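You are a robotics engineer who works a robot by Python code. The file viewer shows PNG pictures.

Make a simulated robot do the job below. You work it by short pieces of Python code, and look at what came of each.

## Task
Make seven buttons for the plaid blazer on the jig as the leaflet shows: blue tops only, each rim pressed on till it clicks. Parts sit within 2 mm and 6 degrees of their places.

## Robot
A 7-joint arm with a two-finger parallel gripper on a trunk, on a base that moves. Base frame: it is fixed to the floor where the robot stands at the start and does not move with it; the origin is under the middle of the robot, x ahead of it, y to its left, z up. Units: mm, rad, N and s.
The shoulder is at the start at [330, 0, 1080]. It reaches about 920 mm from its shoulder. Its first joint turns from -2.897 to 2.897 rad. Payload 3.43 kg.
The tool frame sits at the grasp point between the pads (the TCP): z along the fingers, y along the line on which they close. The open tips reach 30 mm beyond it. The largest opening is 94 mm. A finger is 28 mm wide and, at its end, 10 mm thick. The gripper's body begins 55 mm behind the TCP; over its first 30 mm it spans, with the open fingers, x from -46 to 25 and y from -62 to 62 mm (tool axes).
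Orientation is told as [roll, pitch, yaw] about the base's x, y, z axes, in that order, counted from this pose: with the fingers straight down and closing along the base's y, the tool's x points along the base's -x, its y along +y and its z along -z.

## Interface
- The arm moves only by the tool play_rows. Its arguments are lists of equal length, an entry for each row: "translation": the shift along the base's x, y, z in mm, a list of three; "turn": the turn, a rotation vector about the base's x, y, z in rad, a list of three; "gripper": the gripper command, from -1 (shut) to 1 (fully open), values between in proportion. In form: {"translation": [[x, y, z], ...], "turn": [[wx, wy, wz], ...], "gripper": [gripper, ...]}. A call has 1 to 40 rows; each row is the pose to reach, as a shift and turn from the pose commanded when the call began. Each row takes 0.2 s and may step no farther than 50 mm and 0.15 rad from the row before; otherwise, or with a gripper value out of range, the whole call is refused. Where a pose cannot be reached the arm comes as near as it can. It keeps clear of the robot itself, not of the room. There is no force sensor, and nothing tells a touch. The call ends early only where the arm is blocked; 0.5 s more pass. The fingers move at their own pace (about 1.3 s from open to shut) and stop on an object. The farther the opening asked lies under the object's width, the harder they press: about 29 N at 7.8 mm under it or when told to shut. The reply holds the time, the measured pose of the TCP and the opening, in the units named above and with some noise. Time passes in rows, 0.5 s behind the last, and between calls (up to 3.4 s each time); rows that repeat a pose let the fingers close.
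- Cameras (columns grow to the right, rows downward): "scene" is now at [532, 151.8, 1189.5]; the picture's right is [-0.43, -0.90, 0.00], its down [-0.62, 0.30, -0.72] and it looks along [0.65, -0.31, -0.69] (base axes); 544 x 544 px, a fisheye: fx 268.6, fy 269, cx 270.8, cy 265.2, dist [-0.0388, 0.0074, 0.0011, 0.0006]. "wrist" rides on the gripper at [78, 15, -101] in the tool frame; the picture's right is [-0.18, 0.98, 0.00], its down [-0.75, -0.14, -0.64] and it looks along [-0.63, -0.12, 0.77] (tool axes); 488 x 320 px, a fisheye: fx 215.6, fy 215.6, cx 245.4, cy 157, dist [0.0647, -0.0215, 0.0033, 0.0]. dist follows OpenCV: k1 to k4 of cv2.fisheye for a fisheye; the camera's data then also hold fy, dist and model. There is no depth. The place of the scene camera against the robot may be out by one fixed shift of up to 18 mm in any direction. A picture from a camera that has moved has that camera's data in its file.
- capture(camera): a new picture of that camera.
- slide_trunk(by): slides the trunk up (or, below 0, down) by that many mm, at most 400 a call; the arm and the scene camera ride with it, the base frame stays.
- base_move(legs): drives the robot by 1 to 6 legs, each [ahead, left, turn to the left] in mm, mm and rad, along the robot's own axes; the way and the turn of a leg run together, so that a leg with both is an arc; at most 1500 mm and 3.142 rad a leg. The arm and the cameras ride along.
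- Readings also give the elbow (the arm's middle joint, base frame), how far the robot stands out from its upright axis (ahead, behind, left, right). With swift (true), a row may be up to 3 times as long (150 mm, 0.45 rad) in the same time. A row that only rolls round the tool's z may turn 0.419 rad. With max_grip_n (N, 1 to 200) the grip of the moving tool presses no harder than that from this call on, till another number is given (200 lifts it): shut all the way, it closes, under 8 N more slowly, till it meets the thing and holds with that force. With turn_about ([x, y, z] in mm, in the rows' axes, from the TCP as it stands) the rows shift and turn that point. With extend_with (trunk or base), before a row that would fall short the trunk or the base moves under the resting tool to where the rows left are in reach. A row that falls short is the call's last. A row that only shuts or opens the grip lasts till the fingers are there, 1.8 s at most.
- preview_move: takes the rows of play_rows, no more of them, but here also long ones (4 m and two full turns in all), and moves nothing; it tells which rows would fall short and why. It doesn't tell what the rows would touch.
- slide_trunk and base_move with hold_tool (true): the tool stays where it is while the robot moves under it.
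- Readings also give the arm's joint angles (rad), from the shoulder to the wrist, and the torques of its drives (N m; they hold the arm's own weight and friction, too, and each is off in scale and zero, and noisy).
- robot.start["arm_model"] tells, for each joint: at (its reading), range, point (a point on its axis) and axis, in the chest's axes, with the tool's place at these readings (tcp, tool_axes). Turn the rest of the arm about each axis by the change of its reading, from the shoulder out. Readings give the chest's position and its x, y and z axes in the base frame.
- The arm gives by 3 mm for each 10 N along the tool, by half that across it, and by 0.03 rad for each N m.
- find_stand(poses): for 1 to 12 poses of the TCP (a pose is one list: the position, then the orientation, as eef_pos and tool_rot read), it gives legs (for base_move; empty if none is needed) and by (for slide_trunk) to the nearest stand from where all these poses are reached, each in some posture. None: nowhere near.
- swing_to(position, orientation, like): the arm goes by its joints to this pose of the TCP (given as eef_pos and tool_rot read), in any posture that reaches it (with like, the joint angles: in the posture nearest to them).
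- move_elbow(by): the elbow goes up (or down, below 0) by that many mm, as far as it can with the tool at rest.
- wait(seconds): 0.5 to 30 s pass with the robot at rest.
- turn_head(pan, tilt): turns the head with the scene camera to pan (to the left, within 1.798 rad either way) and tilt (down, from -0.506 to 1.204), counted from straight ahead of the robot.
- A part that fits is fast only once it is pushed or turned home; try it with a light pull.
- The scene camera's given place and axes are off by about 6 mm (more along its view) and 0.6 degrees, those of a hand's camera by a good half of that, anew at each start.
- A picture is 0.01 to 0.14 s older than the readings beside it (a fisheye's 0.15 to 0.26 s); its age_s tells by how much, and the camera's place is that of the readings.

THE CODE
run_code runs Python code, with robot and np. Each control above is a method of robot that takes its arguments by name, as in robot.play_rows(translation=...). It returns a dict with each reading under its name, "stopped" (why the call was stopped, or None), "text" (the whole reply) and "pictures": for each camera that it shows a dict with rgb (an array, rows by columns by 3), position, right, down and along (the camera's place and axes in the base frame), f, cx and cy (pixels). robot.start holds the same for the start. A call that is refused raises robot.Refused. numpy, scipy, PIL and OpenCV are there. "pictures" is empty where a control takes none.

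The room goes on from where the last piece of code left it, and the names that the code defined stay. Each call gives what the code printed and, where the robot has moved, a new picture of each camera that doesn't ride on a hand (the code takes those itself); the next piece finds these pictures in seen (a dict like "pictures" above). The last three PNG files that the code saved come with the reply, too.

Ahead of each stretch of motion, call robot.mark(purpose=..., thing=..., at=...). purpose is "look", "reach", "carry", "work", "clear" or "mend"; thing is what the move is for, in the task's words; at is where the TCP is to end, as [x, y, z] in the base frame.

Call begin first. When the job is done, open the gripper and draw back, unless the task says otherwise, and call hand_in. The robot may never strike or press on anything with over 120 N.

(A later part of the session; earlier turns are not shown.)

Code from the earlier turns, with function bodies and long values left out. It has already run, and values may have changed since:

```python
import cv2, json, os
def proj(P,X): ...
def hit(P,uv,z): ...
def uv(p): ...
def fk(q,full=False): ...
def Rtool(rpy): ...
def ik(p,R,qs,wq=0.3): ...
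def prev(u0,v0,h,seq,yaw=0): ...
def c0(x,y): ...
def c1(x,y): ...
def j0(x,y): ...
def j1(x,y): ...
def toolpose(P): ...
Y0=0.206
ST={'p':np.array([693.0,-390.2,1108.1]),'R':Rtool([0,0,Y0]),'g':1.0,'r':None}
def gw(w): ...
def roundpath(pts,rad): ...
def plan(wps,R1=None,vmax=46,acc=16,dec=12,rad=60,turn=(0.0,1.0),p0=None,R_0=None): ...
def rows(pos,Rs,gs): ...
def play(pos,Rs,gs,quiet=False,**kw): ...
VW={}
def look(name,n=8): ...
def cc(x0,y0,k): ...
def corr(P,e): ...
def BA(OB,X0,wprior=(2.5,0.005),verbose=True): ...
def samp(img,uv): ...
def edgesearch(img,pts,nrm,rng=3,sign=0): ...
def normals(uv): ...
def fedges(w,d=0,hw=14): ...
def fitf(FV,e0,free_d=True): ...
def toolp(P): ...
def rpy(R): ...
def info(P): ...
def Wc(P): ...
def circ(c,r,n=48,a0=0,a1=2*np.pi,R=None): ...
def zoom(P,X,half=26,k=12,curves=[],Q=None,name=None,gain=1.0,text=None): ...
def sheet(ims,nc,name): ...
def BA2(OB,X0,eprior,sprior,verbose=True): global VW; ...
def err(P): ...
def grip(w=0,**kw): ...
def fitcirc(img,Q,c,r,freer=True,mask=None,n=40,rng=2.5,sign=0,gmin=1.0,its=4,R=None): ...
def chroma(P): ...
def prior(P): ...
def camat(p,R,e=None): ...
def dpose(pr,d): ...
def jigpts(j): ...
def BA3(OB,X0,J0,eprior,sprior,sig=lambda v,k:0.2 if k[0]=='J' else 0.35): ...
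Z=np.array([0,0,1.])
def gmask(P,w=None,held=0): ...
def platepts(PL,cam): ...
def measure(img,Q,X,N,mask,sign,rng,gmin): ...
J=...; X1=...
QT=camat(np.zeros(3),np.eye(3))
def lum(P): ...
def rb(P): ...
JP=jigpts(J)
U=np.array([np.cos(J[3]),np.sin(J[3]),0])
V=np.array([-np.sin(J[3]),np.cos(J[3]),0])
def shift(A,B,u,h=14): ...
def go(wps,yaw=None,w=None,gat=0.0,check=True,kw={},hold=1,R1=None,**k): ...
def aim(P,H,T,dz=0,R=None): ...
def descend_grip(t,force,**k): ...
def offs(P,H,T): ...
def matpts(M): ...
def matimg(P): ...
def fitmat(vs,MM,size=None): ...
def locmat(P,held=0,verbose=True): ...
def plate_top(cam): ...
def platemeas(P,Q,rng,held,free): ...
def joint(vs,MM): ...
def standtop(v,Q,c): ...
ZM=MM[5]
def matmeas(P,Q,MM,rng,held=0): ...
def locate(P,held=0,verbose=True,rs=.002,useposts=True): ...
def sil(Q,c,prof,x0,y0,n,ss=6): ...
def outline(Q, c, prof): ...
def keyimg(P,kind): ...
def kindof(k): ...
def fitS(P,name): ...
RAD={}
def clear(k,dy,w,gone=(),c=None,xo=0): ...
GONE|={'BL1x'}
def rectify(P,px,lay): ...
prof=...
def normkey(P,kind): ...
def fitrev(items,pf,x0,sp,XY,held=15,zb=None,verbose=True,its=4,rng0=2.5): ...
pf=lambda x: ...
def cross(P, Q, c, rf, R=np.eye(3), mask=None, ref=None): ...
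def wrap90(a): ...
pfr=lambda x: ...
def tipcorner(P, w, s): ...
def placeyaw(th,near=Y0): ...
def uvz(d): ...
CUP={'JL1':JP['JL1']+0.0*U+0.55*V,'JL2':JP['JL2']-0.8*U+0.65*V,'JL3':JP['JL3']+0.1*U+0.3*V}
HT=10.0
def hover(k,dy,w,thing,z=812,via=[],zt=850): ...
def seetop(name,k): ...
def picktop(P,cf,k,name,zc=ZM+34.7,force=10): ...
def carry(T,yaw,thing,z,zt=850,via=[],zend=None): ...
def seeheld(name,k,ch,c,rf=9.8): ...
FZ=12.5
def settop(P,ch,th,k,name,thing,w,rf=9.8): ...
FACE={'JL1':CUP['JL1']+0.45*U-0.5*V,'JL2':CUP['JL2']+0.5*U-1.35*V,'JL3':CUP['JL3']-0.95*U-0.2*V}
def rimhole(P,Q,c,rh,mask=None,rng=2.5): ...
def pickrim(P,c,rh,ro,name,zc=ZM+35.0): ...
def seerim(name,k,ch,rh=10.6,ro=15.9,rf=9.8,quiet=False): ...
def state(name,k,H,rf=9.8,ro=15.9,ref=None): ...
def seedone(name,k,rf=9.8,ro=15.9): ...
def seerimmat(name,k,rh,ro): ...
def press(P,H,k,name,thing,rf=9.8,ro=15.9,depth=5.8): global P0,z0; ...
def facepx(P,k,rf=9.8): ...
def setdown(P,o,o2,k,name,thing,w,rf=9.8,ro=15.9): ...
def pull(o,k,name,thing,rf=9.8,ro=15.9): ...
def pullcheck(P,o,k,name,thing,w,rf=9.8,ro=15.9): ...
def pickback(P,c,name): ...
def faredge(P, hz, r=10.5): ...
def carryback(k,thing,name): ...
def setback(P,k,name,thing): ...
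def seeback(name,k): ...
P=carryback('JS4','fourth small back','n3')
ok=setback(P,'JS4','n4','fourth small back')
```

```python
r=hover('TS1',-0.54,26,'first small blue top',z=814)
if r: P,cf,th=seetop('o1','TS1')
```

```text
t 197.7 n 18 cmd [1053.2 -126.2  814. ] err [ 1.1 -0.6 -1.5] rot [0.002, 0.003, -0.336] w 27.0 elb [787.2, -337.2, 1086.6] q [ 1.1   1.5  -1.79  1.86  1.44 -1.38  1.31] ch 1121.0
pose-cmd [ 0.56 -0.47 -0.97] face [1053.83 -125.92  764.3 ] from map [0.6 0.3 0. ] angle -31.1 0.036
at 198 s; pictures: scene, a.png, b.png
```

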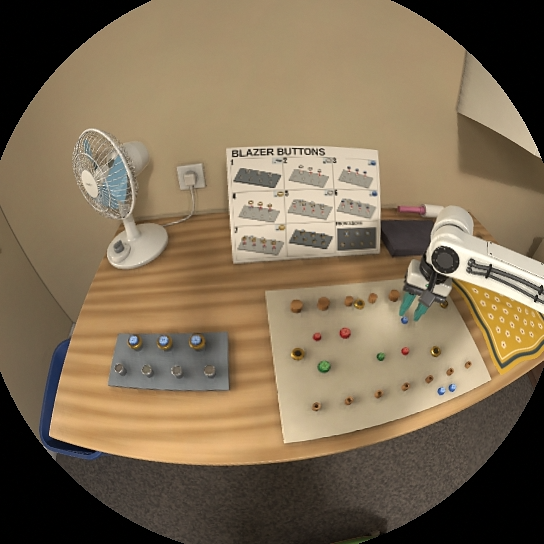

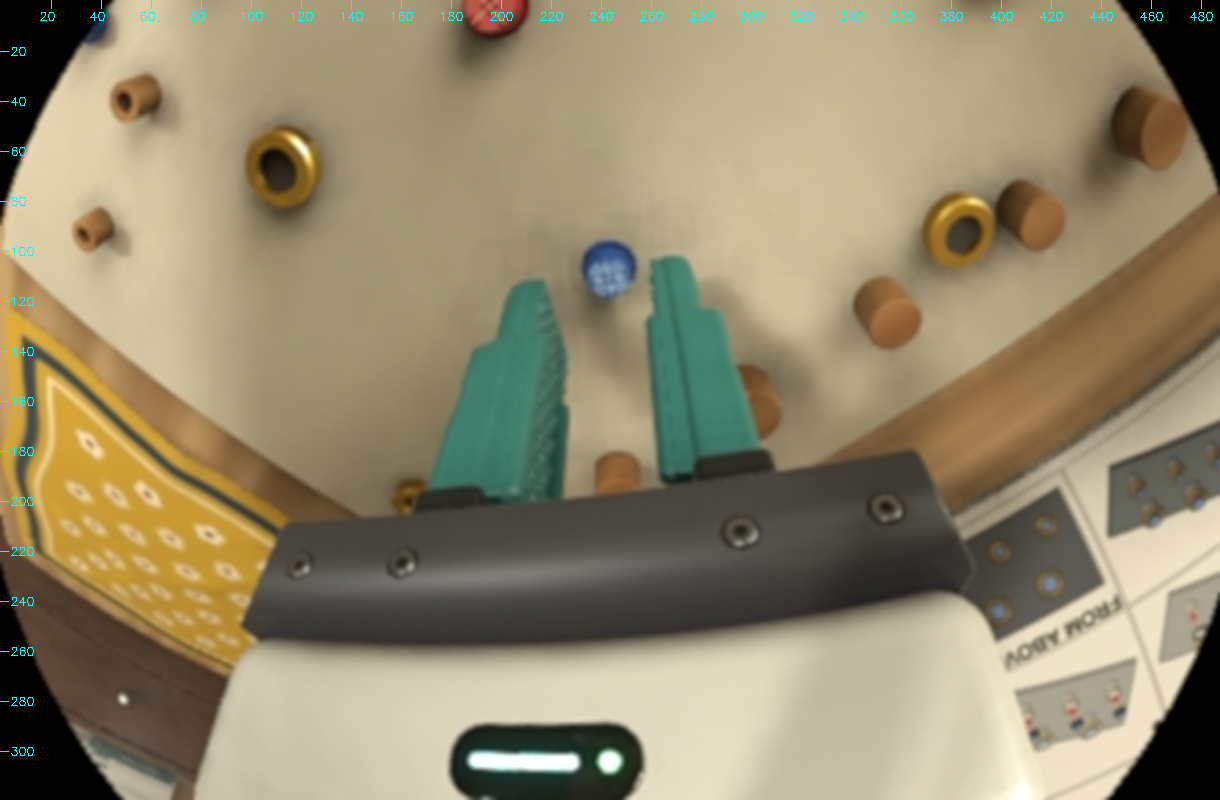

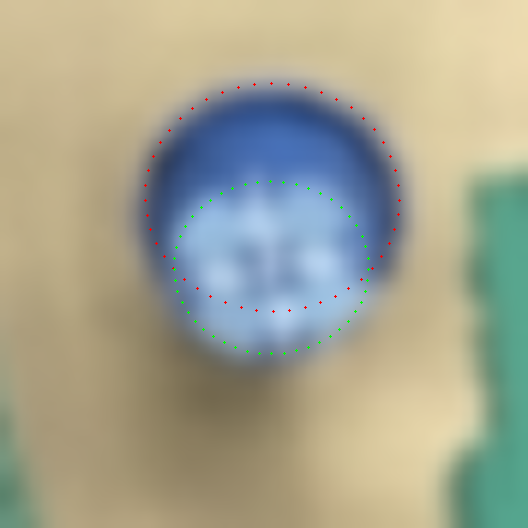

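```python
thw=th; ch,th2=picktop(P,cf,'TS1','o2',zc=ZM+38.0); theta=wrap90(rpy(ST['R'])[2]-thw); print('theta pre',np.degrees(theta),'in hand',np.degrees(th2), ST['r']['gripper_width'])
```

```text
t 200.3 n 5 cmd [1053.4 -125.1  792.3] err [ 0.5 -0.7  0.6] rot [0.002, 0.005, -0.335] w 13.1 elb [789.8, -333.6, 1072.9] q [ 1.1   1.46 -1.81  1.83  1.4  -1.37  1.31] ch 1121.0
pose-cmd [ 0.15 -0.08  0.58] face in tool [ 2.89 -0.02 28.22] 1.4 0.003
theta pre -0.507834382119337 in hand 1.4354241160454935 13.1
at 200 s; pictures: scene, b.png
```

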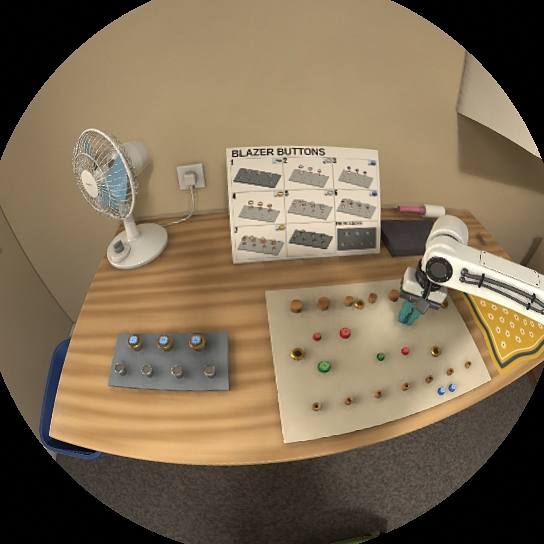

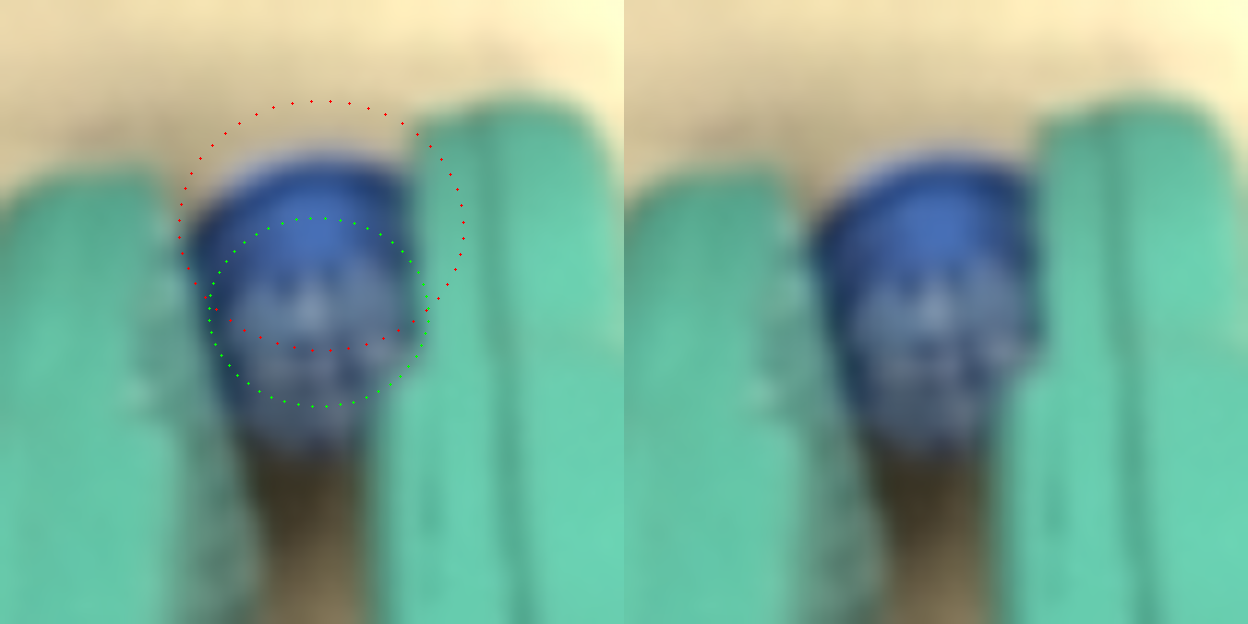

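```python
def blueimg(P):
    a=P['rgbf']; return (100*(a[...,2]-a[...,0])/a[20:150].mean())
def flange(P,Q,c,r,sgn=1,span=0.55,img=None,R=None):
    # near edge of the flange; c = bottom centre; returns the shift toward the camera along the hand's x
    img=lum(P) if img is None else img; c=np.array(c,float); e=(Q['position']-c); e[2]=0; a0=np.arctan2(e[1],e[0]); out=0
    cc=c.copy()
    for it in range(3):
        cv=circ(cc,r,11,a0-span,a0+span); uv=proj(Q,cv); nn=normals(uv); cen=proj(Q,cc)[0]; nn*=np.sign(((uv-cen)*nn).sum(1))[:,None]
        m,g,o=edgesearch(img,uv,nn,3.5 if it==0 else 1.5,sgn); d=hit(Q,m,c[2])-cc; rr=np.hypot(d[:,0],d[:,1])-r
        cs=np.cos(np.arctan2(d[:,1],d[:,0])-a0); cc=cc+e/np.linalg.norm(e)*np.median(rr/cs)
    return cc,m,g.mean()
Ph=VW['o1']
for img,sg,nm in [(lum(Ph),1,'lum'),(blueimg(Ph),-1,'blue')]:
    c2,rr,m,e=fitcirc(img,Ph['Q'],cf-Z*HT,8.6,sign=sg,mask=lambda uv,a:np.cos(np.radians(a)-Y0+0.54)<0.15,gmin=2); print(nm,'free fit',(c2-cf).round(2),rr,e)
    cc,m,g=flange(Ph,Ph['Q'],cf-Z*HT,8.6,sg,img=img); print(nm,'near',(cc-cf).round(2),g)
P=VW['o2']
for img,sg,nm in [(lum(P),1,'lum'),(blueimg(P),-1,'blue')]:
    cc,m,g=flange(P,QT,[0,-0.35,ch[2]+HT],8.6,sg,img=img); print(nm,'held',cc.round(2),g)
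sheet([zoom(P,cc-Z*HT,26,12,[circ(cc,8.6),circ(cc-Z*HT,6.5),m],Q=QT,gain=1.7)],1,'b.png')
```

```text
lum free fit [  0.59  -0.42 -10.  ] 8.788473407679454 0.04029168407666376
lum near [  0.45  -0.27 -10.  ] 31.812971
blue free fit [  0.38  -0.28 -10.  ] 8.55934842960722 0.07210121391544945
blue near [  0.41  -0.25 -10.  ] 21.786999
lum held [-1.06 -0.59 38.22] 20.187996
blue held [-0.64 -0.5  38.22] 16.07547
at 200 s; pictures: b.png
```

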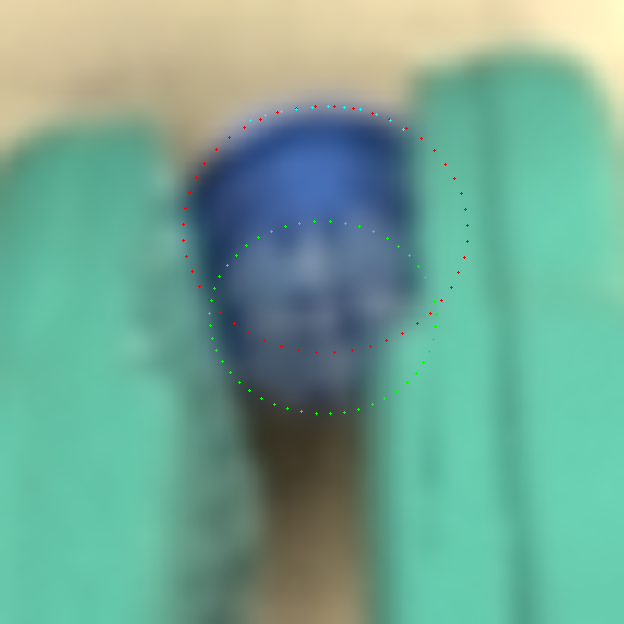

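```python
print(list(VW.keys()))
def bothfit(P,k,rf,rb):
    Q=P.get('Q') or camat(*prior(P)); c=np.r_[X1[k][:2],ZM+HT]
    a=P['rgbf']*100/P['rgbf'][20:150].mean(); key=np.clip(np.minimum(a[...,2]-a[...,0]-5,a[...,1]-45),0,12); u=proj(Q,c)[0]; yy,xx=np.mgrid[:320,:488]
    for i in range(6): wv=key*(np.hypot(xx-u[0],yy-u[1])<rf*1.5+(6 if i<3 else 1)); u=np.array([(wv*xx).sum(),(wv*yy).sum()])/max(wv.sum(),1e-9)
    cf,th,amp=cross(P,Q,hit(Q,u,ZM+HT)[0],rf); e=Q['position']-cf; a0=np.arctan2(e[1],e[0]); tan=np.hypot(*e[:2])/e[2]; eh=np.array([np.cos(a0),np.sin(a0),0])
    out=[]
    for img,sg in [(lum(P),1),(blueimg(P),-1)]:
        c2,rr,m,er=fitcirc(img,Q,cf-Z*HT,rb,sign=sg,mask=lambda uv,a:np.cos(np.radians(a)-a0)>-0.15,gmin=2); out.append(((c2-cf)@eh,rr))
    print(k,'face',cf.round(1),'ang %.1f amp %.3f tan %.2f'%(np.degrees(wrap90(th-J[3])),amp,tan),np.round(out,2).tolist())
for nm in ['l1','m1','m2','n1','n2']:
    for k in ['TS3','TS4']:
        try: print(nm,end=' '); bothfit(VW[nm],k,6.2,8.6)
        except Exception as e: print(e)
```

```text
['a1', 'W1', 'a2', 'a3', 'a3b', 'a4', 'b1', 'b2', 'b3', 'b4', 'c1', 'c2', 'c3', 'c4', 'c5', 'd1', 'd2', 'd3', 'd4', 'd5', 'e1', 'e1b', 'e2', 'e3', 'e4', 'e5', 'e6', 'e7', 'f1', 'f2', 'f3', 'f4a', 'f4b', 'f5', 'f6', 'g1', 'g2', 'g3', 'g4a', 'g4b', 'h1', 'h2', 'h3', 'h4', 'h5', 'h6', 'h7', 'h8', 'h9', 'i1', 'i2', 'i3', 'i4', 'i5p', 'i6', 'j1', 'j2', 'j3', 'j4', 'j5p', 'j5d', 'k1', 'k2', 'k3', 'k4a', 'k4b', 'l1', 'l2', 'l3', 'l4a', 'l4b', 'm1', 'm2', 'm3', 'm4a', 'm4b', 'n1', 'n2', 'n3', 'n4a', 'n4b', 'o1', 'o2']
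l1 TS3 face [ 870.2 -187.9  764.3] ang -5.1 amp 0.042 tan 0.38 [[-0.67, 8.86], [-0.29, 8.65]]
l1 TS4 face [ 874.7 -219.5  764.3] ang -30.4 amp 0.042 tan 0.54 [[-0.82, 8.89], [-0.58, 8.77]]
m1 TS3 face [ 870.1 -187.9  764.3] ang -5.6 amp 0.045 tan 0.32 [[-0.55, 8.97], [-0.39, 8.76]]
m1 TS4 face [ 874.6 -219.5  764.3] ang -30.2 amp 0.046 tan 0.27 [[-0.46, 8.89], [-0.19, 8.61]]
m2 TS3 face [ 870.2 -187.7  764.3] ang -5.8 amp 0.053 tan 0.35 [[-0.49, 8.93], [-0.24, 8.58]]
m2 TS4 face [ 874.7 -219.4  764.3] ang -29.9 amp 0.051 tan 0.30 [[-0.31, 8.84], [-0.42, 8.84]]
n1 TS3 face [ 869.9 -187.5  764.3] ang -5.4 amp 0.043 tan 0.64 [[-0.51, 8.78], [-0.75, 8.77]]
n1 TS4 face [ 874.5 -219.2  764.3] ang -30.4 amp 0.048 tan 0.45 [[-0.48, 8.86], [-0.73, 8.93]]
n2 TS3 face [ 870.  -188.2  764.3] ang -5.5 amp 0.047 tan 0.71 [[-0.63, 8.89], [-1.06, 8.94]]
n2 TS4 face [ 874.6 -219.8  764.3] ang -29.7 amp 0.051 tan 0.49 [[-0.58, 8.93], [-0.72, 8.9]]
at 200 s; pictures: none, as the robot has not moved
```

```python
def heldx(P,hz):
    xs=[]
    for img,sg,b in [(lum(P),1,-0.15),(blueimg(P),-1,0.0)]:
        cc,m,g=flange(P,QT,[-0.5,-0.4,hz+HT],8.6,sg,img=img); xs.append(cc[0]+b)
    return np.array(xs),m
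def seeheld2(name,k,ch):
    P=look(name,6); p,R=locate(P,held=10); xs,m=heldx(P,ch[2]); print('flange x',xs.round(2)); offs(P,ch+Z*HT,CUP[k]); c=CUP[k]
    sheet([zoom(P,c+Z*9,28,11,[circ(c+Z*4.75,9.1),circ(p+R@(ch+Z*HT),8.6),m],Q=P['Q'],gain=1.3),zoom(P,c+Z*9,28,11,Q=P['Q'],gain=1.3)],2,'c.png'); return P
ch=np.array([-0.65,-0.4,28.1]); GONE.add('TS1'); k='JS1'
r=carry(CUP[k]+(ch[0]-0.8)*U+0.4*V,placeyaw(theta),'first small blue top',772.34+ch[2]+HT+12.5,zt=852,zend=812)
if r: P=seeheld2('o3',k,ch)
```

```text
t 205.0 n 23 cmd [845.4 471.6 822.9] err [0.7 0.5 0.1] rot [0.006, -0.003, 0.213] w 13.0 elb [841.9, 129.7, 1071.2] q [-0.27  1.45 -1.67  1.37  1.47 -1.45  1.65] ch 1118.2
loc [846.51 471.78 823.18] -cmd [1.08 0.14 0.24] -prior [ 0.38 -0.2   0.17] rpy [ 0.0038 -0.002   0.2135] sd [0.12 0.19 0.39] e0:24/0.06 e1:2/0.07 e2:8/0.07 e3:6/0.10
flange x [-1.76 -0.43]
offset u,v,z [ 0.36  0.05 12.74]
at 205 s; pictures: scene, c.png
```

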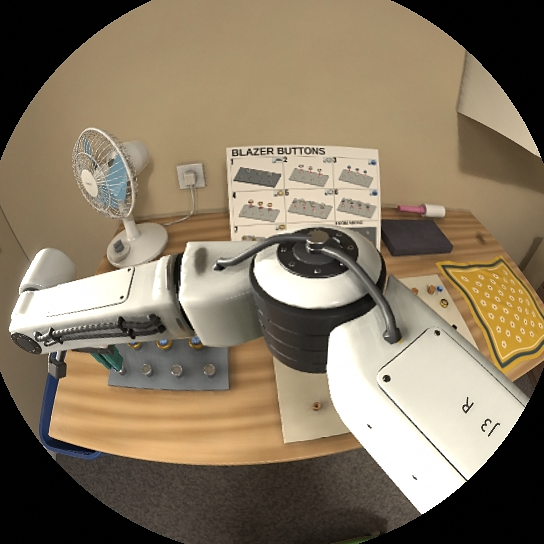

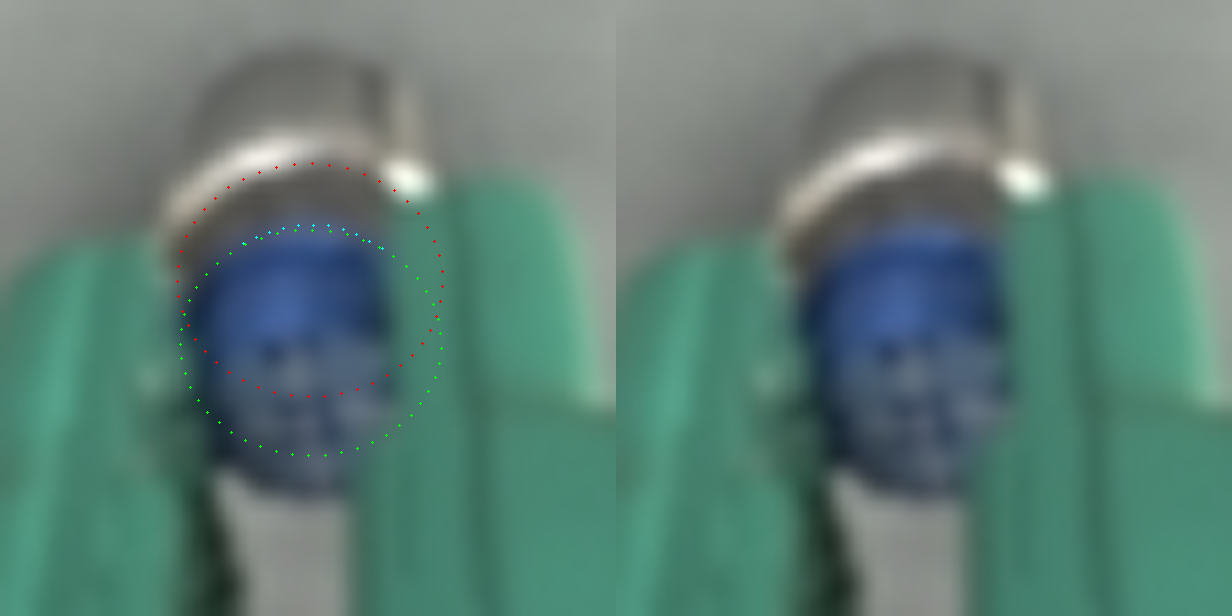

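```python
def settop2(P,ch,th,k,name,thing,w=24,rf=6.2):
    c=CUP[k]; ycur=rpy(P['pose'][1])[2]; dy=wrap90(J[3]+th-ycur); dy=dy if abs(dy)>0.015 else 0
    t=aim(P,ch+Z*HT,c-0.1*U,FZ-HT-0.2)
    r=go([t],yaw=(rpy(ST['R'])[2]+dy) if dy else None,vmax=5,dec=3,acc=8,hold=2)
    P1=look(name+'a',6); p,R=locate(P1,held=10); o=offs(P1,ch+Z*HT,c); sl=shift(P,P1,(241,122),7)[0]; print('slip px',sl.round(2),'flange x',heldx(P1,ch[2])[0].round(2))
    ims=[zoom(P1,c+Z*8,24,12,[circ(c+Z*4.75,9.1,24),circ(c+Z*FZ,rf,24)],Q=P1['Q'],gain=1.3)]
    if o[2]<3.3 and np.hypot(o[0],o[1])<0.9 and np.linalg.norm(sl)<0.9:
        ims.append(reltop(k,name,thing,w))
    else: print('NOT RELEASED')
    sheet(ims,2,'c.png'); return P1
def reltop(k,name,thing,w,rf=6.2):
    c=CUP[k]; robot.mark(purpose='clear',thing=thing,at=(ST['p']+[0,0,30]).round().tolist())
    r=grip(w); P=look(name+'b',6); p,R=locate(P)
    cf,th,amp=cross(P,P['Q'],c+Z*FZ,rf); print('released: face',uvz(cf-c),'angle',np.degrees(wrap90(th-J[3])).round(1),amp.round(3))
    FACE[k]=cf-Z*FZ
    return zoom(P,c+Z*8,24,12,[circ(c+Z*4.75,9.1,24),circ(c+Z*FZ,rf,24)],Q=P['Q'],gain=1.3)
ch[0]=-0.55
P=settop2(P,ch,theta,'JS1','o4','first small blue top',w=26)
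```

```text
t 206.3 n 6 cmd [845.1 471.5 812.5] err [ 1.1 -0.5  1.3] rot [0.006, -0.003, 0.211] w 13.4 elb [840.9, 130.1, 1065.1] q [-0.27  1.44 -1.68  1.37  1.46 -1.44  1.64] ch 1118.3
loc [846.18 471.4  813.3 ] -cmd [ 1.09 -0.11  0.8 ] -prior [-0.22  0.04 -0.23] rpy [ 0.0045 -0.0019  0.2128] sd [0.13 0.18 0.39] e0:23/0.07 e2:8/0.05 e3:6/0.06
offset u,v,z [-0.15 -0.23  2.85]
slip px [0.14 1.14] flange x [-1.33 -0.73]
NOT RELEASED
at 206 s; pictures: scene, c.png
```

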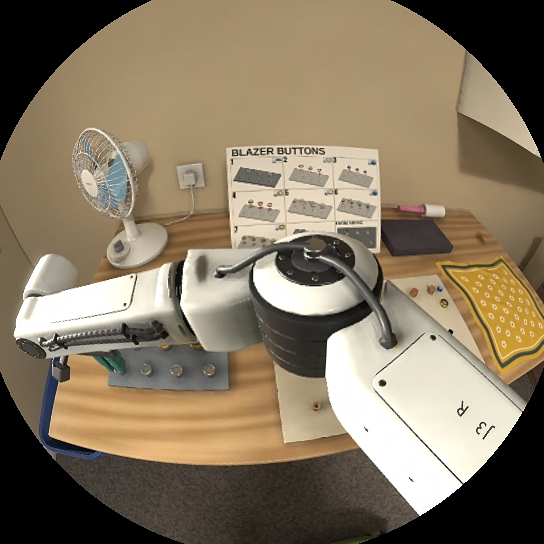

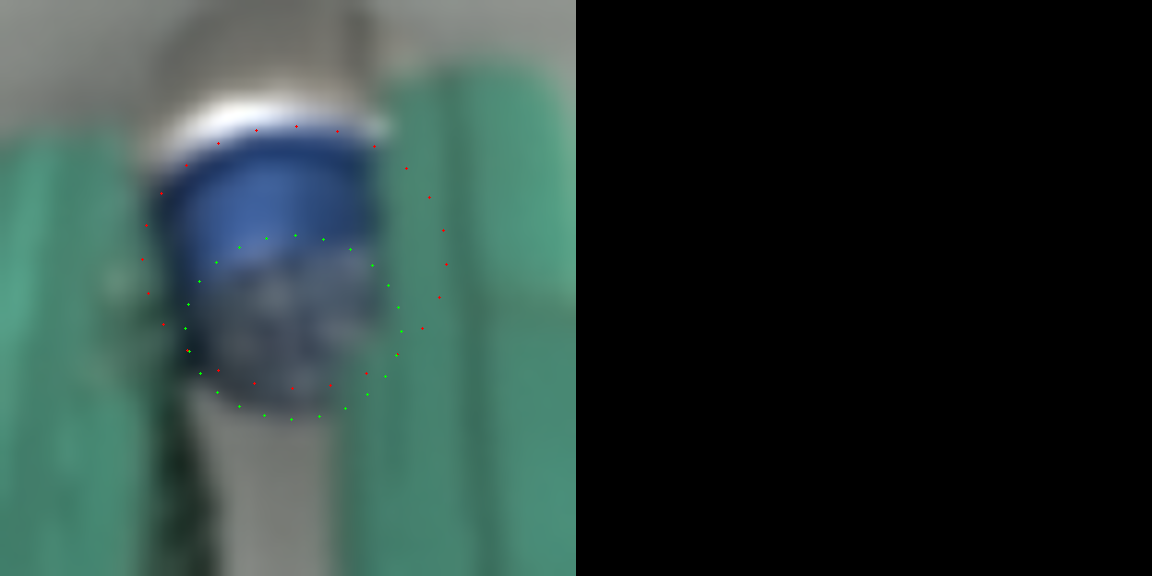

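```python
A,B=VW['o3'],VW['o4a']
ims=[zoom(p_,ch+Z*3,22,13,[circ(ch,6.5,24)],Q=QT,gain=1.8) for p_ in (VW['o2'],A,B)]
sheet(ims,3,'c.png')
for p_ in (VW['o2'],A,B):
    a=p_['rgbf']; u=proj(QT,ch)[0]; x=int(round(u[0])); print(np.round(lum(p_)[108:140,x-1:x+2].mean(1)).astype(int))
    print(np.round(blueimg(p_)[108:140,x-1:x+2].mean(1)).astype(int))
```

```text
[92 74 57 55 62 68 69 69 69 67 65 67 72 76 75 69 61 60 61 57 56 60 60 55 47 40 37 36 36 38 40 42]
[  4  21  35  42  45  47  48  48  47  43  37  31  26  23  22  22  22  20  19  18  17  16  15  14  11   6  -1  -7  -9 -11 -11 -12]
[ 78  79  71  63  63  67  69  70  71  71  68  68  73  77  78  72  64  64  67  64  66  72  72  66  63  79  97 104 105 104 105 106]
[26 40 49 50 48 48 49 51 51 48 42 34 28 24 23 23 23 22 20 20 19 18 17 15 13  8  4  1  0  0  0  0]
[153 122  77  55  60  70  73  72  71  72  74  72  67  66  71  74  70  64  61  59  59  63  67  65  60  68  80  86  87  88  89  91]
[12 29 42 48 51 53 53 53 53 53 49 43 34 25 20 18 17 17 16 15 15 14 13 12 10  7  3  0 -1 -1 -1 -1]
at 206 s; pictures: c.png
```

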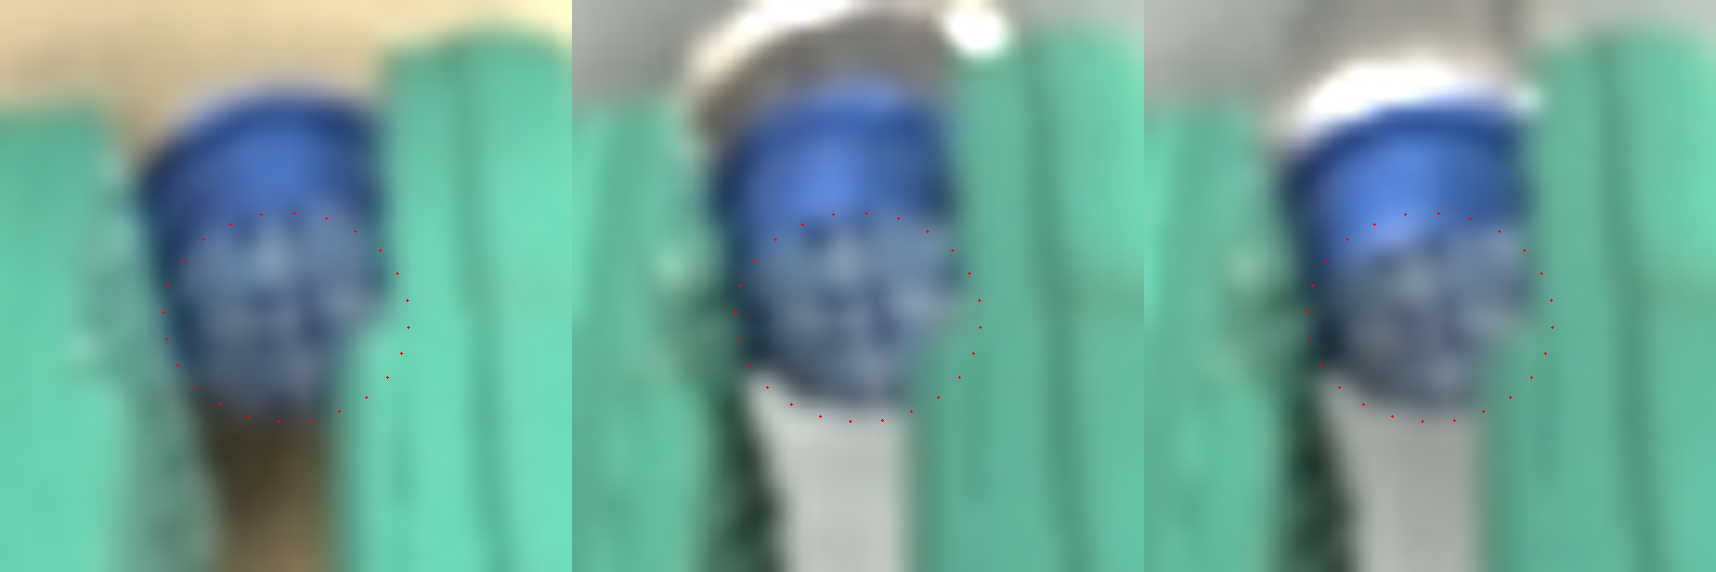

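```python
import matplotlib; matplotlib.use('Agg'); import matplotlib.pyplot as plt
def prof(P,c,z,ang=0,img=None):
    s=np.arange(-16,14,0.1); d=U*np.cos(ang)+V*np.sin(ang); X=c+Z*z+s[:,None]*d; uv=proj(P['Q'],X); return s,samp(lum(P) if img is None else img,uv)
fig,ax=plt.subplots(3,2,figsize=(16,12))
for j,ang in enumerate([0,0.4]):
    for nm in ['o3','o4a']:
        P_=VW[nm]; s,v=prof(P_,CUP['JS1'],5,ang); ax[0,j].plot(s,v,label=nm); s,v=prof(P_,CUP['JS1'],5,ang,blueimg(P_)); ax[0,j].plot(s,v,'--')
    P_=VW['k4b']; 
    if 'Q' in P_: s,v=prof(P_,CUP['JS1'],5,ang); ax[0,j].plot(s,v,label='k4b')
    for i,(nms,k) in enumerate([(['f3','f4a','f4b'],'JL3'),(['d3','d4','d5'],'JL1')]):
        for nm in nms:
            P_=VW[nm]
            if 'Q' not in P_: continue
            s,v=prof(P_,CUP[k]+U*0,5,ang); ax[i+1,j].plot(s,v,label=nm); s,v=prof(P_,CUP[k],5,ang,blueimg(P_)); ax[i+1,j].plot(s,v,'--')
for a in ax.ravel(): a.grid(); a.legend(); a.set_xticks(range(-16,15,2))
plt.tight_layout(); plt.savefig('a.png',dpi=80)
print({n:(VW[n]['cmd'][0].round(1).tolist()) for n in VW if n[0] in 'defk'})
```

```text
Traceback (most recent call last):
  File "code117", line 1, in <module>
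    import matplotlib; matplotlib.use('Agg'); import matplotlib.pyplot as plt
    ^^^^^^^^^^^^^^^^^
ModuleNotFoundError: No module named 'matplotlib'
at 206 s; pictures: none, as the robot has not moved
```

```python
def rect(P,c,z,half=17,k=14,gain=1.4,rs=(9.1,10.5),text=''):
    s=np.arange(-half*k,half*k)/k; vv,uu=np.meshgrid(s,s); X=c+Z*z+uu[...,None]*U+vv[...,None]*V
    uv=proj(P['Q'],X.reshape(-1,3)).reshape(len(s),len(s),2).astype(np.float32)
    im=np.clip(cv2.remap(P['rgbf'].astype(np.float32),uv[...,0],uv[...,1],cv2.INTER_CUBIC)*gain,0,255).astype(np.uint8)
    for r_,col in zip(rs,[(255,0,0),(0,255,0),(255,255,0)]):
        for a in np.arange(36)*np.pi/18: cv2.circle(im,(int((half+r_*np.cos(a))*k),int((half+r_*np.sin(a))*k)),1,col,-1)
    cv2.putText(im,text,(5,18),0,.6,(255,255,0),2); return im
print({n:(VW[n]['cmd'][0].round(0).tolist(),'Q' in VW[n]) for n in VW if n[0] in 'defk'})
ims=[rect(VW[n],CUP['JS1'],5,text=n) for n in ['k4b','o3','o4a']]
ims+=[rect(VW[n],CUP['JL3'],5,half=20,k=11.9,rs=(12.6,14),text=n) for n in ['f3','f4a','f4b']]
sheet(ims,3,'a.png')
s=np.arange(-13,-5,0.5); print(s)
for n in ['k4b','o3','o4a']:
    P_=VW[n]; uv=proj(P_['Q'],CUP['JS1']+Z*5+s[:,None]*U); print(n,samp(lum(P_),uv).round().astype(int)); print('   ',samp(blueimg(P_),uv).round().astype(int))
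s=s-3.5
for n in ['f3','f4a','f4b']:
    P_=VW[n]; uv=proj(P_['Q'],CUP['JL3']+Z*5+s[:,None]*U); print(n,samp(lum(P_),uv).round().astype(int)); print('   ',samp(blueimg(P_),uv).round().astype(int))
```

```text
{'d1': ([872.0, -38.0, 815.0], True), 'd2': ([873.0, -37.0, 795.0], True), 'd3': ([945.0, 322.0, 814.0], True), 'd4': ([946.0, 323.0, 800.0], True), 'd5': ([946.0, 323.0, 800.0], True), 'e1': ([1118.0, -209.0, 816.0], True), 'e1b': ([1118.0, -209.0, 816.0], True), 'e2': ([1103.0, -145.0, 812.0], True), 'e3': ([1102.0, -143.0, 789.0], True), 'e4': ([1102.0, -143.0, 797.0], False), 'e5': ([915.0, 459.0, 823.0], True), 'e6': ([914.0, 461.0, 810.0], True), 'e7': ([914.0, 461.0, 810.0], True), 'f1': ([1191.0, -228.0, 812.0], True), 'f2': ([1190.0, -225.0, 789.0], False), 'f3': ([929.0, 391.0, 821.0], True), 'f4a': ([929.0, 392.0, 809.0], True), 'f4b': ([929.0, 392.0, 809.0], True), 'f5': ([929.0, 392.0, 809.0], True), 'f6': ([928.0, 394.0, 814.0], True), 'k1': ([886.0, -99.0, 815.0], True), 'k2': ([886.0, -97.0, 798.0], True), 'k3': ([847.0, 472.0, 817.0], True), 'k4a': ([847.0, 472.0, 804.0], True), 'k4b': ([847.0, 472.0, 804.0], True)}
[-13.  -12.5 -12.  -11.5 -11.  -10.5 -10.   -9.5  -9.   -8.5  -8.   -7.5  -7.   -6.5  -6.   -5.5]
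k4b [ 94 101 110 127 155 184 195 176 138 105  90  89  90  90  90  89]
    [ -3  -4  -4  -5  -7  -9 -10 -11 -13 -14 -15 -15 -16 -16 -15 -15]
o3 [ 93 102 115 132 152 168 170 152 121  91  72  67  68  69  70  73]
    [-3 -4 -5 -6 -7 -7 -6 -6 -5 -4 -3 -3 -2  1  4 11]
o4a [ 93  99 109 131 162 188 186 153 110  75  59  57  64  72  78  80]
    [-6 -7 -7 -6 -2  4 13 23 33 41 47 50 52 55 56 57]
f3 [66 70 74 77 80 84 89 93 95 96 96 96 95 93 93 93]
    [ -4  -5  -7  -9 -12 -16 -19 -22 -25 -27 -29 -29 -29 -29 -29 -29]
f4a [ 70  77  90 112 137 152 146 125 106  97  98  99  97  94  94  96]
    [ -5  -6  -8 -11 -14 -17 -20 -24 -26 -28 -29 -29 -29 -29 -29 -29]
f4b [69 76 81 84 84 83 83 86 91 95 97 96 95 94 94 96]
    [ -6  -8 -11 -14 -18 -22 -26 -28 -29 -30 -30 -30 -29 -29 -29 -29]
at 206 s; pictures: a.png
```

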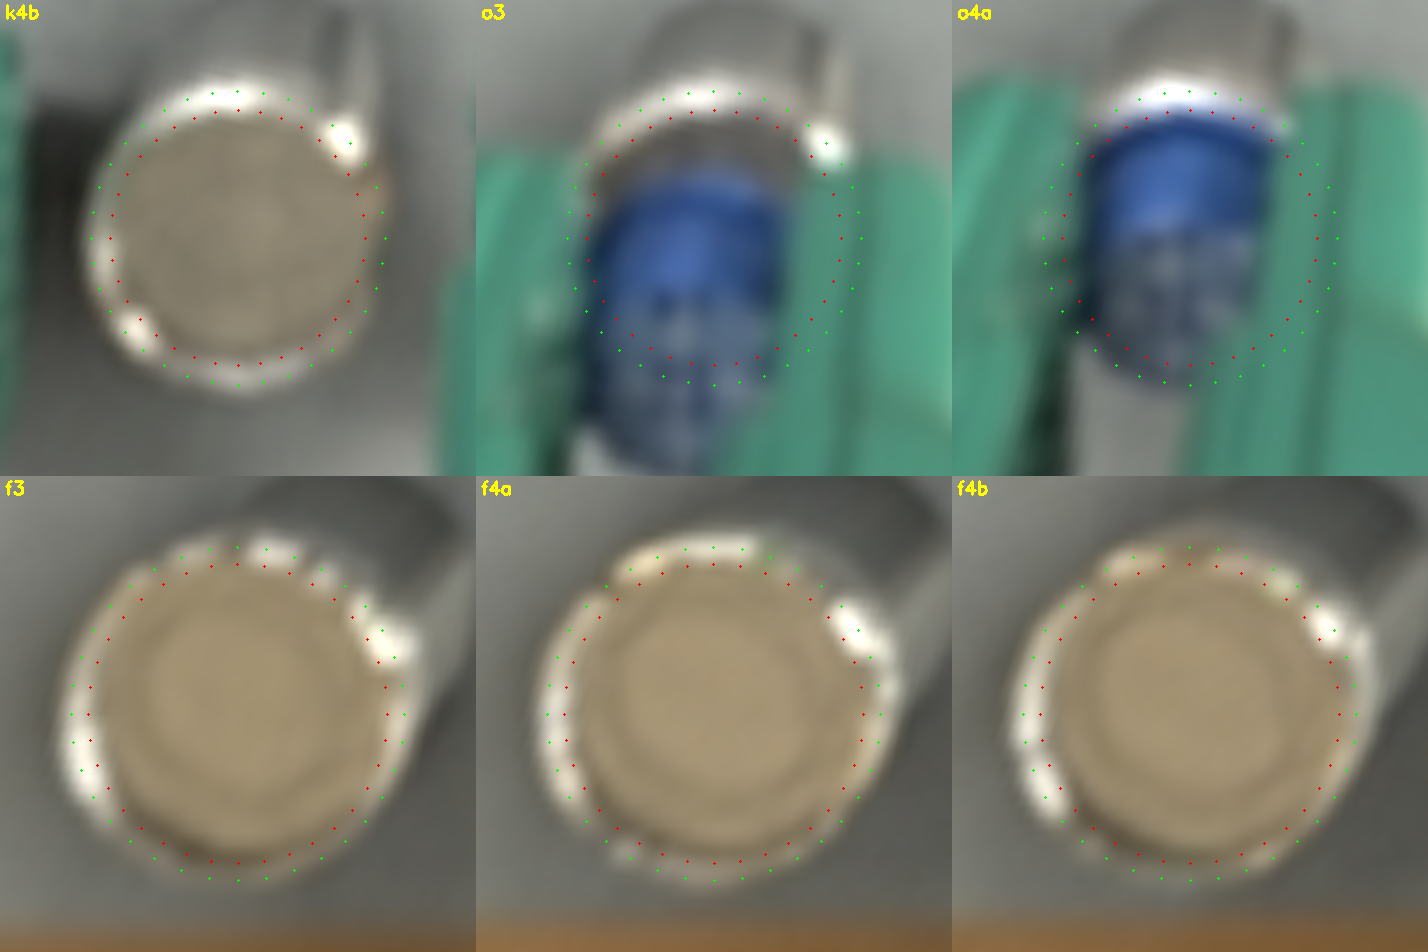

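```python
ims=[rect(VW[n],CUP['JL1'],5,half=20,k=11.9,rs=(12.6,14),text=n) for n in ['e5','e6','e7']]+[rect(VW[n],CUP['JL3'],5,half=20,k=11.9,rs=(12.6,14),text=n) for n in ['g3','g4a','g4b']]
sheet(ims,3,'a.png')
s=np.arange(-13,-5,0.5)-3.5; print(s)
for k,ns in [('JL1',['e5','e6','e7']),('JL2',['f3','f4a']),('JL3',['g3','g4a','g4b'])]:
  for n in ns:
    P_=VW[n]; uv=proj(P_['Q'],CUP[k]+Z*5+s[:,None]*U); print(n,samp(lum(P_),uv).round().astype(int),(P_['pose'][0]-CUP[k]).round(2)); print('   ',samp(blueimg(P_),uv).round().astype(int))
print({k:uvz(FACE[k]-CUP[k]) for k in FACE})
```

```text
[-16.5 -16.  -15.5 -15.  -14.5 -14.  -13.5 -13.  -12.5 -12.  -11.5 -11.  -10.5 -10.   -9.5  -9. ]
e5 [ 95 105 117 131 147 164 169 150 118  87  72  69  70  70  68  66] [ 1.04 -0.68 50.07]
    [-4 -5 -6 -7 -8 -9 -9 -9 -8 -6 -5 -3 -3 -2 -2 -1]
e6 [ 95 102 114 131 151 163 161 144 118  93  74  68  72  79  86  90] [ 0.26  0.31 37.98]
    [-4 -4 -5 -5 -2  3 11 22 35 47 56 63 67 70 73 76]
e7 [ 92 101 115 135 158 177 175 150 113  79  60  59  65  70  73  77] [ 0.28  0.33 37.48]
    [-4 -4 -5 -7 -8 -8 -6 -1  8 21 35 47 57 63 66 70]
f3 [ 84  92 103 116 134 155 162 148 118  88  69  66  68  69  69  70] [-0.22 -0.67 48.32]
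    [-2 -2 -3 -4 -6 -7 -8 -9 -9 -8 -7 -6 -5 -1  5 14]
f4a [ 85  91 101 119 142 156 149 128 102  81  70  67  69  75  81  85] [ 0.49  0.15 37.83]
    [-1 -2 -2 -3 -2  1  7 16 27 39 50 58 64 68 72 75]
g3 [74 80 86 87 86 83 79 74 70 66 65 65 65 64 62 62] [ 0.06 -0.02 50.94]
    [ -2  -3  -6  -9 -12 -14 -15 -14 -11  -9  -8  -6  -5  -2   2   8]
g4a [ 78  91 107 122 120 103  83  68  60  58  59  60  60  62  63  64] [ 0.01 -0.36 39.3 ]
    [-2 -3 -3 -2  3 11 21 32 42 48 51 51 51 50 50 51]
g4b [ 73  87 108 125 125 107  83  66  57  56  57  58  60  61  61  62] [ 0.23 -0.03 38.78]
    [-2 -2 -2  0  4 12 23 34 43 49 52 52 53 53 53 54]
{'JL1': array([ 0.45, -0.5 ,  0.  ]), 'JL2': array([ 0.5 , -1.35,  0.  ]), 'JL3': array([-0.95, -0.2 ,  0.  ])}
at 206 s; pictures: a.png
```

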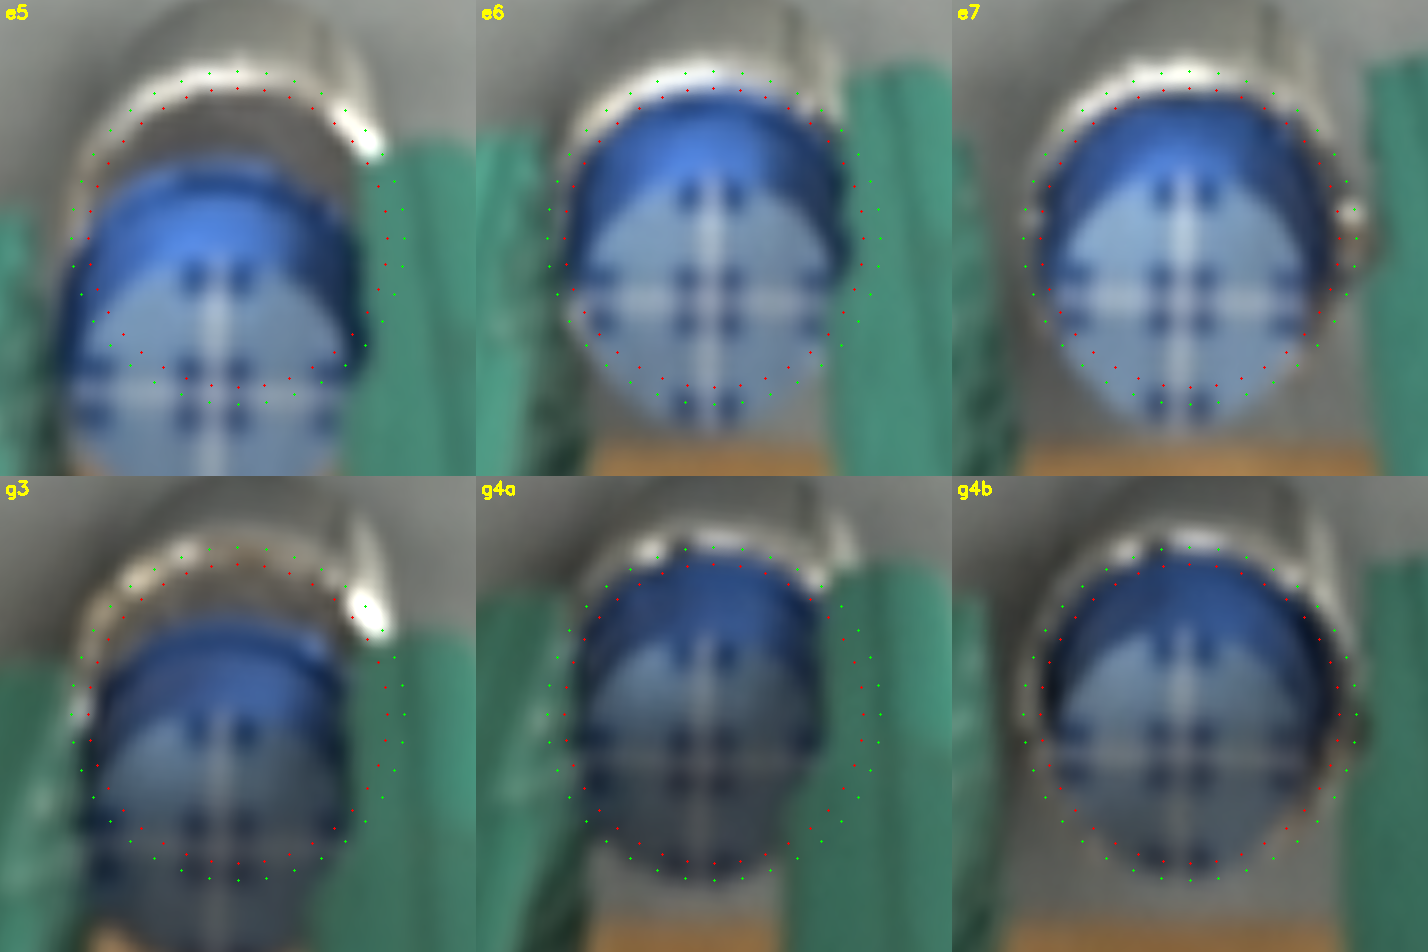

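```python
robot.mark(purpose='mend',thing='first small blue top',at=np.round(ST['p']+0.9*U).tolist())
zlow=ST['p'][2]; p=ST['p'].copy()
r=play(np.array([p+[0,0,1.6],p+Z*2.2+0.9*U+0.15*V,p+Z*2.2+0.9*U+0.15*V]),[ST['R']]*3,[ST['g']]*3)
P=look('o5',8); locate(P,held=10); offs(P,ch+Z*HT,CUP['JS1']); print(heldx(P,ch[2])[0])
s=np.arange(-13,-5,0.5); uv=proj(P['Q'],CUP['JS1']+Z*5+s[:,None]*U); print(s); print(samp(lum(P),uv).round().astype(int)); print(samp(blueimg(P),uv).round().astype(int))
x=int(round(proj(QT,ch)[0][0]))
for n in ['o3','o4a','o5']: print(n,np.round(blueimg(VW[n])[104:140,x-1:x+2].mean(1)).astype(int))
sheet([zoom(VW[n],ch+Z*3,22,11,[circ(ch,6.5,24)],Q=QT,gain=1.8) for n in ('o3','o5')]+[rect(P,CUP['JS1'],5,half=17.3,text='o5')[:484,:484]],3,'c.png')
```

```text
t 207.1 n 3 cmd [845.9 471.9 814.7] err [-0.   0.2 -1.2] rot [0.006, -0.001, 0.211] w 13.4 elb [840.9, 130.1, 1065.1] q [-0.27  1.44 -1.68  1.36  1.46 -1.44  1.64] ch 1118.2
loc [846.28 471.6  813.48] -cmd [ 0.35 -0.25 -1.21] -prior [ 0.4  -0.15 -0.18] rpy [ 0.0035 -0.0006  0.2133] sd [0.13 0.18 0.39] e0:24/0.05 e2:8/0.05 e3:6/0.04
offset u,v,z [-0.05 -0.09  3.04]
[-1.4120832  -0.58625988]
[-13.  -12.5 -12.  -11.5 -11.  -10.5 -10.   -9.5  -9.   -8.5  -8.   -7.5  -7.   -6.5  -6.   -5.5]
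[ 97 105 116 134 158 178 181 156 120  87  66  59  62  69  77  81]
[-6 -7 -8 -7 -5  1  9 20 31 40 46 50 51 52 54 55]
o3 [-3 -2  2 11 26 40 49 50 48 48 49 51 51 48 42 34 28 24 23 23 23 22 20 20 19 18 17 15 13  8  4  1  0  0  0  0]
o4a [-6 -7 -6 -1 12 29 42 48 51 53 53 53 53 53 49 43 34 25 20 18 17 17 16 15 15 14 13 12 10  7  3  0 -1 -1 -1 -1]
o5 [-6 -6 -5  2 16 34 46 49 50 51 52 52 53 52 49 42 33 25 20 18 17 17 16 16 15 14 13 12 10  7  3  0 -1 -1 -1 -1]
at 207 s; pictures: scene, c.png
```

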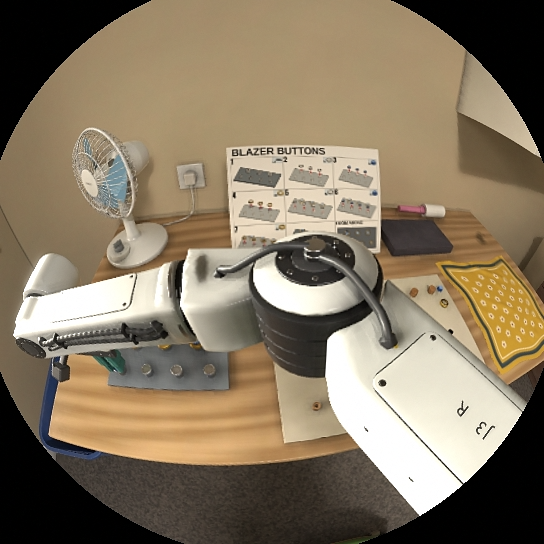

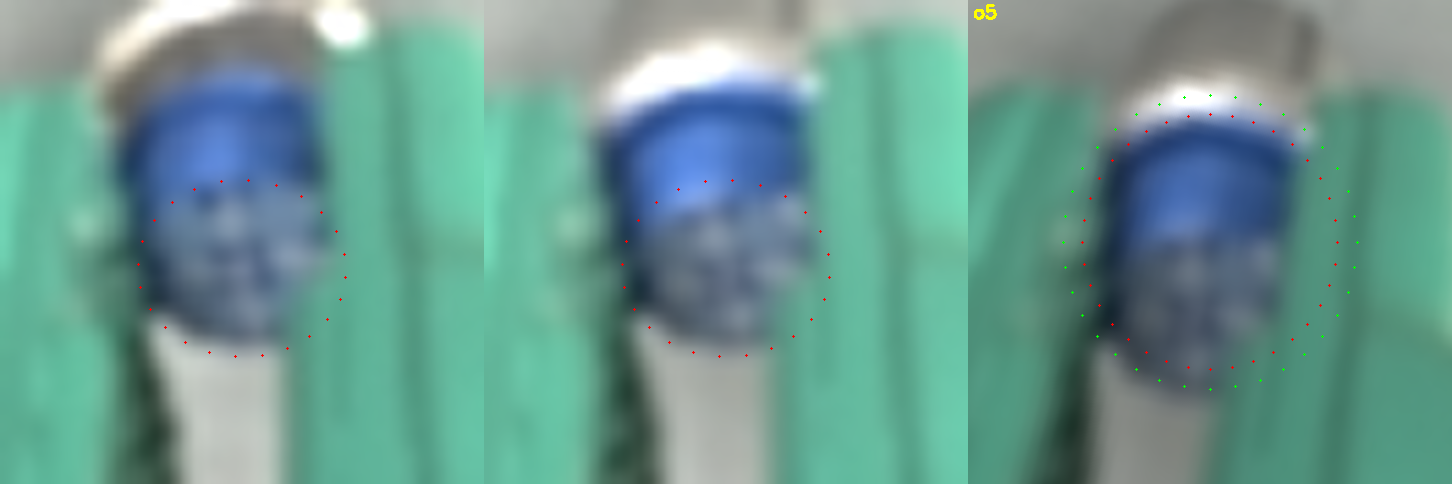

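```python
p=ST['p'].copy()
r=play(np.array([p+[0,0,1.5],p+Z*2.0+0.9*U+0.1*V,p+Z*2.0+0.9*U+0.1*V]),[ST['R']]*3,[ST['g']]*3)
def peek(name,k,ref):
    P=look(name,8); locate(P,held=10); o=offs(P,ch+Z*HT,CUP[k]); print('flange x',heldx(P,ch[2])[0].round(2))
    s=np.arange(-13,-5,0.5); uv=proj(P['Q'],CUP[k]+Z*5+s[:,None]*U); print(s); print(samp(lum(P),uv).round().astype(int)); print(samp(blueimg(P),uv).round().astype(int))
    x=int(round(proj(QT,ch)[0][0]))
    for n in [ref,name]: print(n,np.round(blueimg(VW[n])[104:140,x-1:x+2].mean(1)).astype(int))
    sheet([zoom(VW[n],ch+Z*3,22,11,[circ(ch,6.5,24)],Q=QT,gain=1.8) for n in (ref,name)]+[rect(P,CUP[k],5,half=17.3,text=name)[:484,:484]],3,'c.png'); return P,o
P,o=peek('o6','JS1','o3')
```

```text
t 208.0 n 3 cmd [846.8 472.1 816.7] err [ 1.4 -0.   0.7] rot [0.006, -0.003, 0.211] w 13.4 elb [838.2, 129.4, 1063.5] q [-0.27  1.44 -1.67  1.36  1.46 -1.44  1.64] ch 1118.2
loc [848.08 472.   816.81] -cmd [ 1.29 -0.14  0.11] -prior [-0.17 -0.13 -0.07] rpy [ 0.0045 -0.0017  0.2116] sd [0.13 0.18 0.4 ] e0:24/0.11 e2:8/0.05 e3:6/0.08
offset u,v,z [ 1.83 -0.05  6.37]
flange x [ 2.63 -0.27]
[-13.  -12.5 -12.  -11.5 -11.  -10.5 -10.   -9.5  -9.   -8.5  -8.   -7.5  -7.   -6.5  -6.   -5.5]
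[ 93  99 110 130 155 171 160 130  97  76  68  67  72  78  84  85]
[-3 -4 -4 -4 -5 -4 -3 -2 -1  1  3  7 15 24 35 43]
o3 [-3 -2  2 11 26 40 49 50 48 48 49 51 51 48 42 34 28 24 23 23 23 22 20 20 19 18 17 15 13  8  4  1  0  0  0  0]
o6 [-6 -3  3 12 27 42 50 50 50 51 52 53 53 52 49 43 34 25 20 18 17 17 16 16 15 14 13 12 10  7  3  1  0 -1 -1 -1]
at 208 s; pictures: scene, c.png
```

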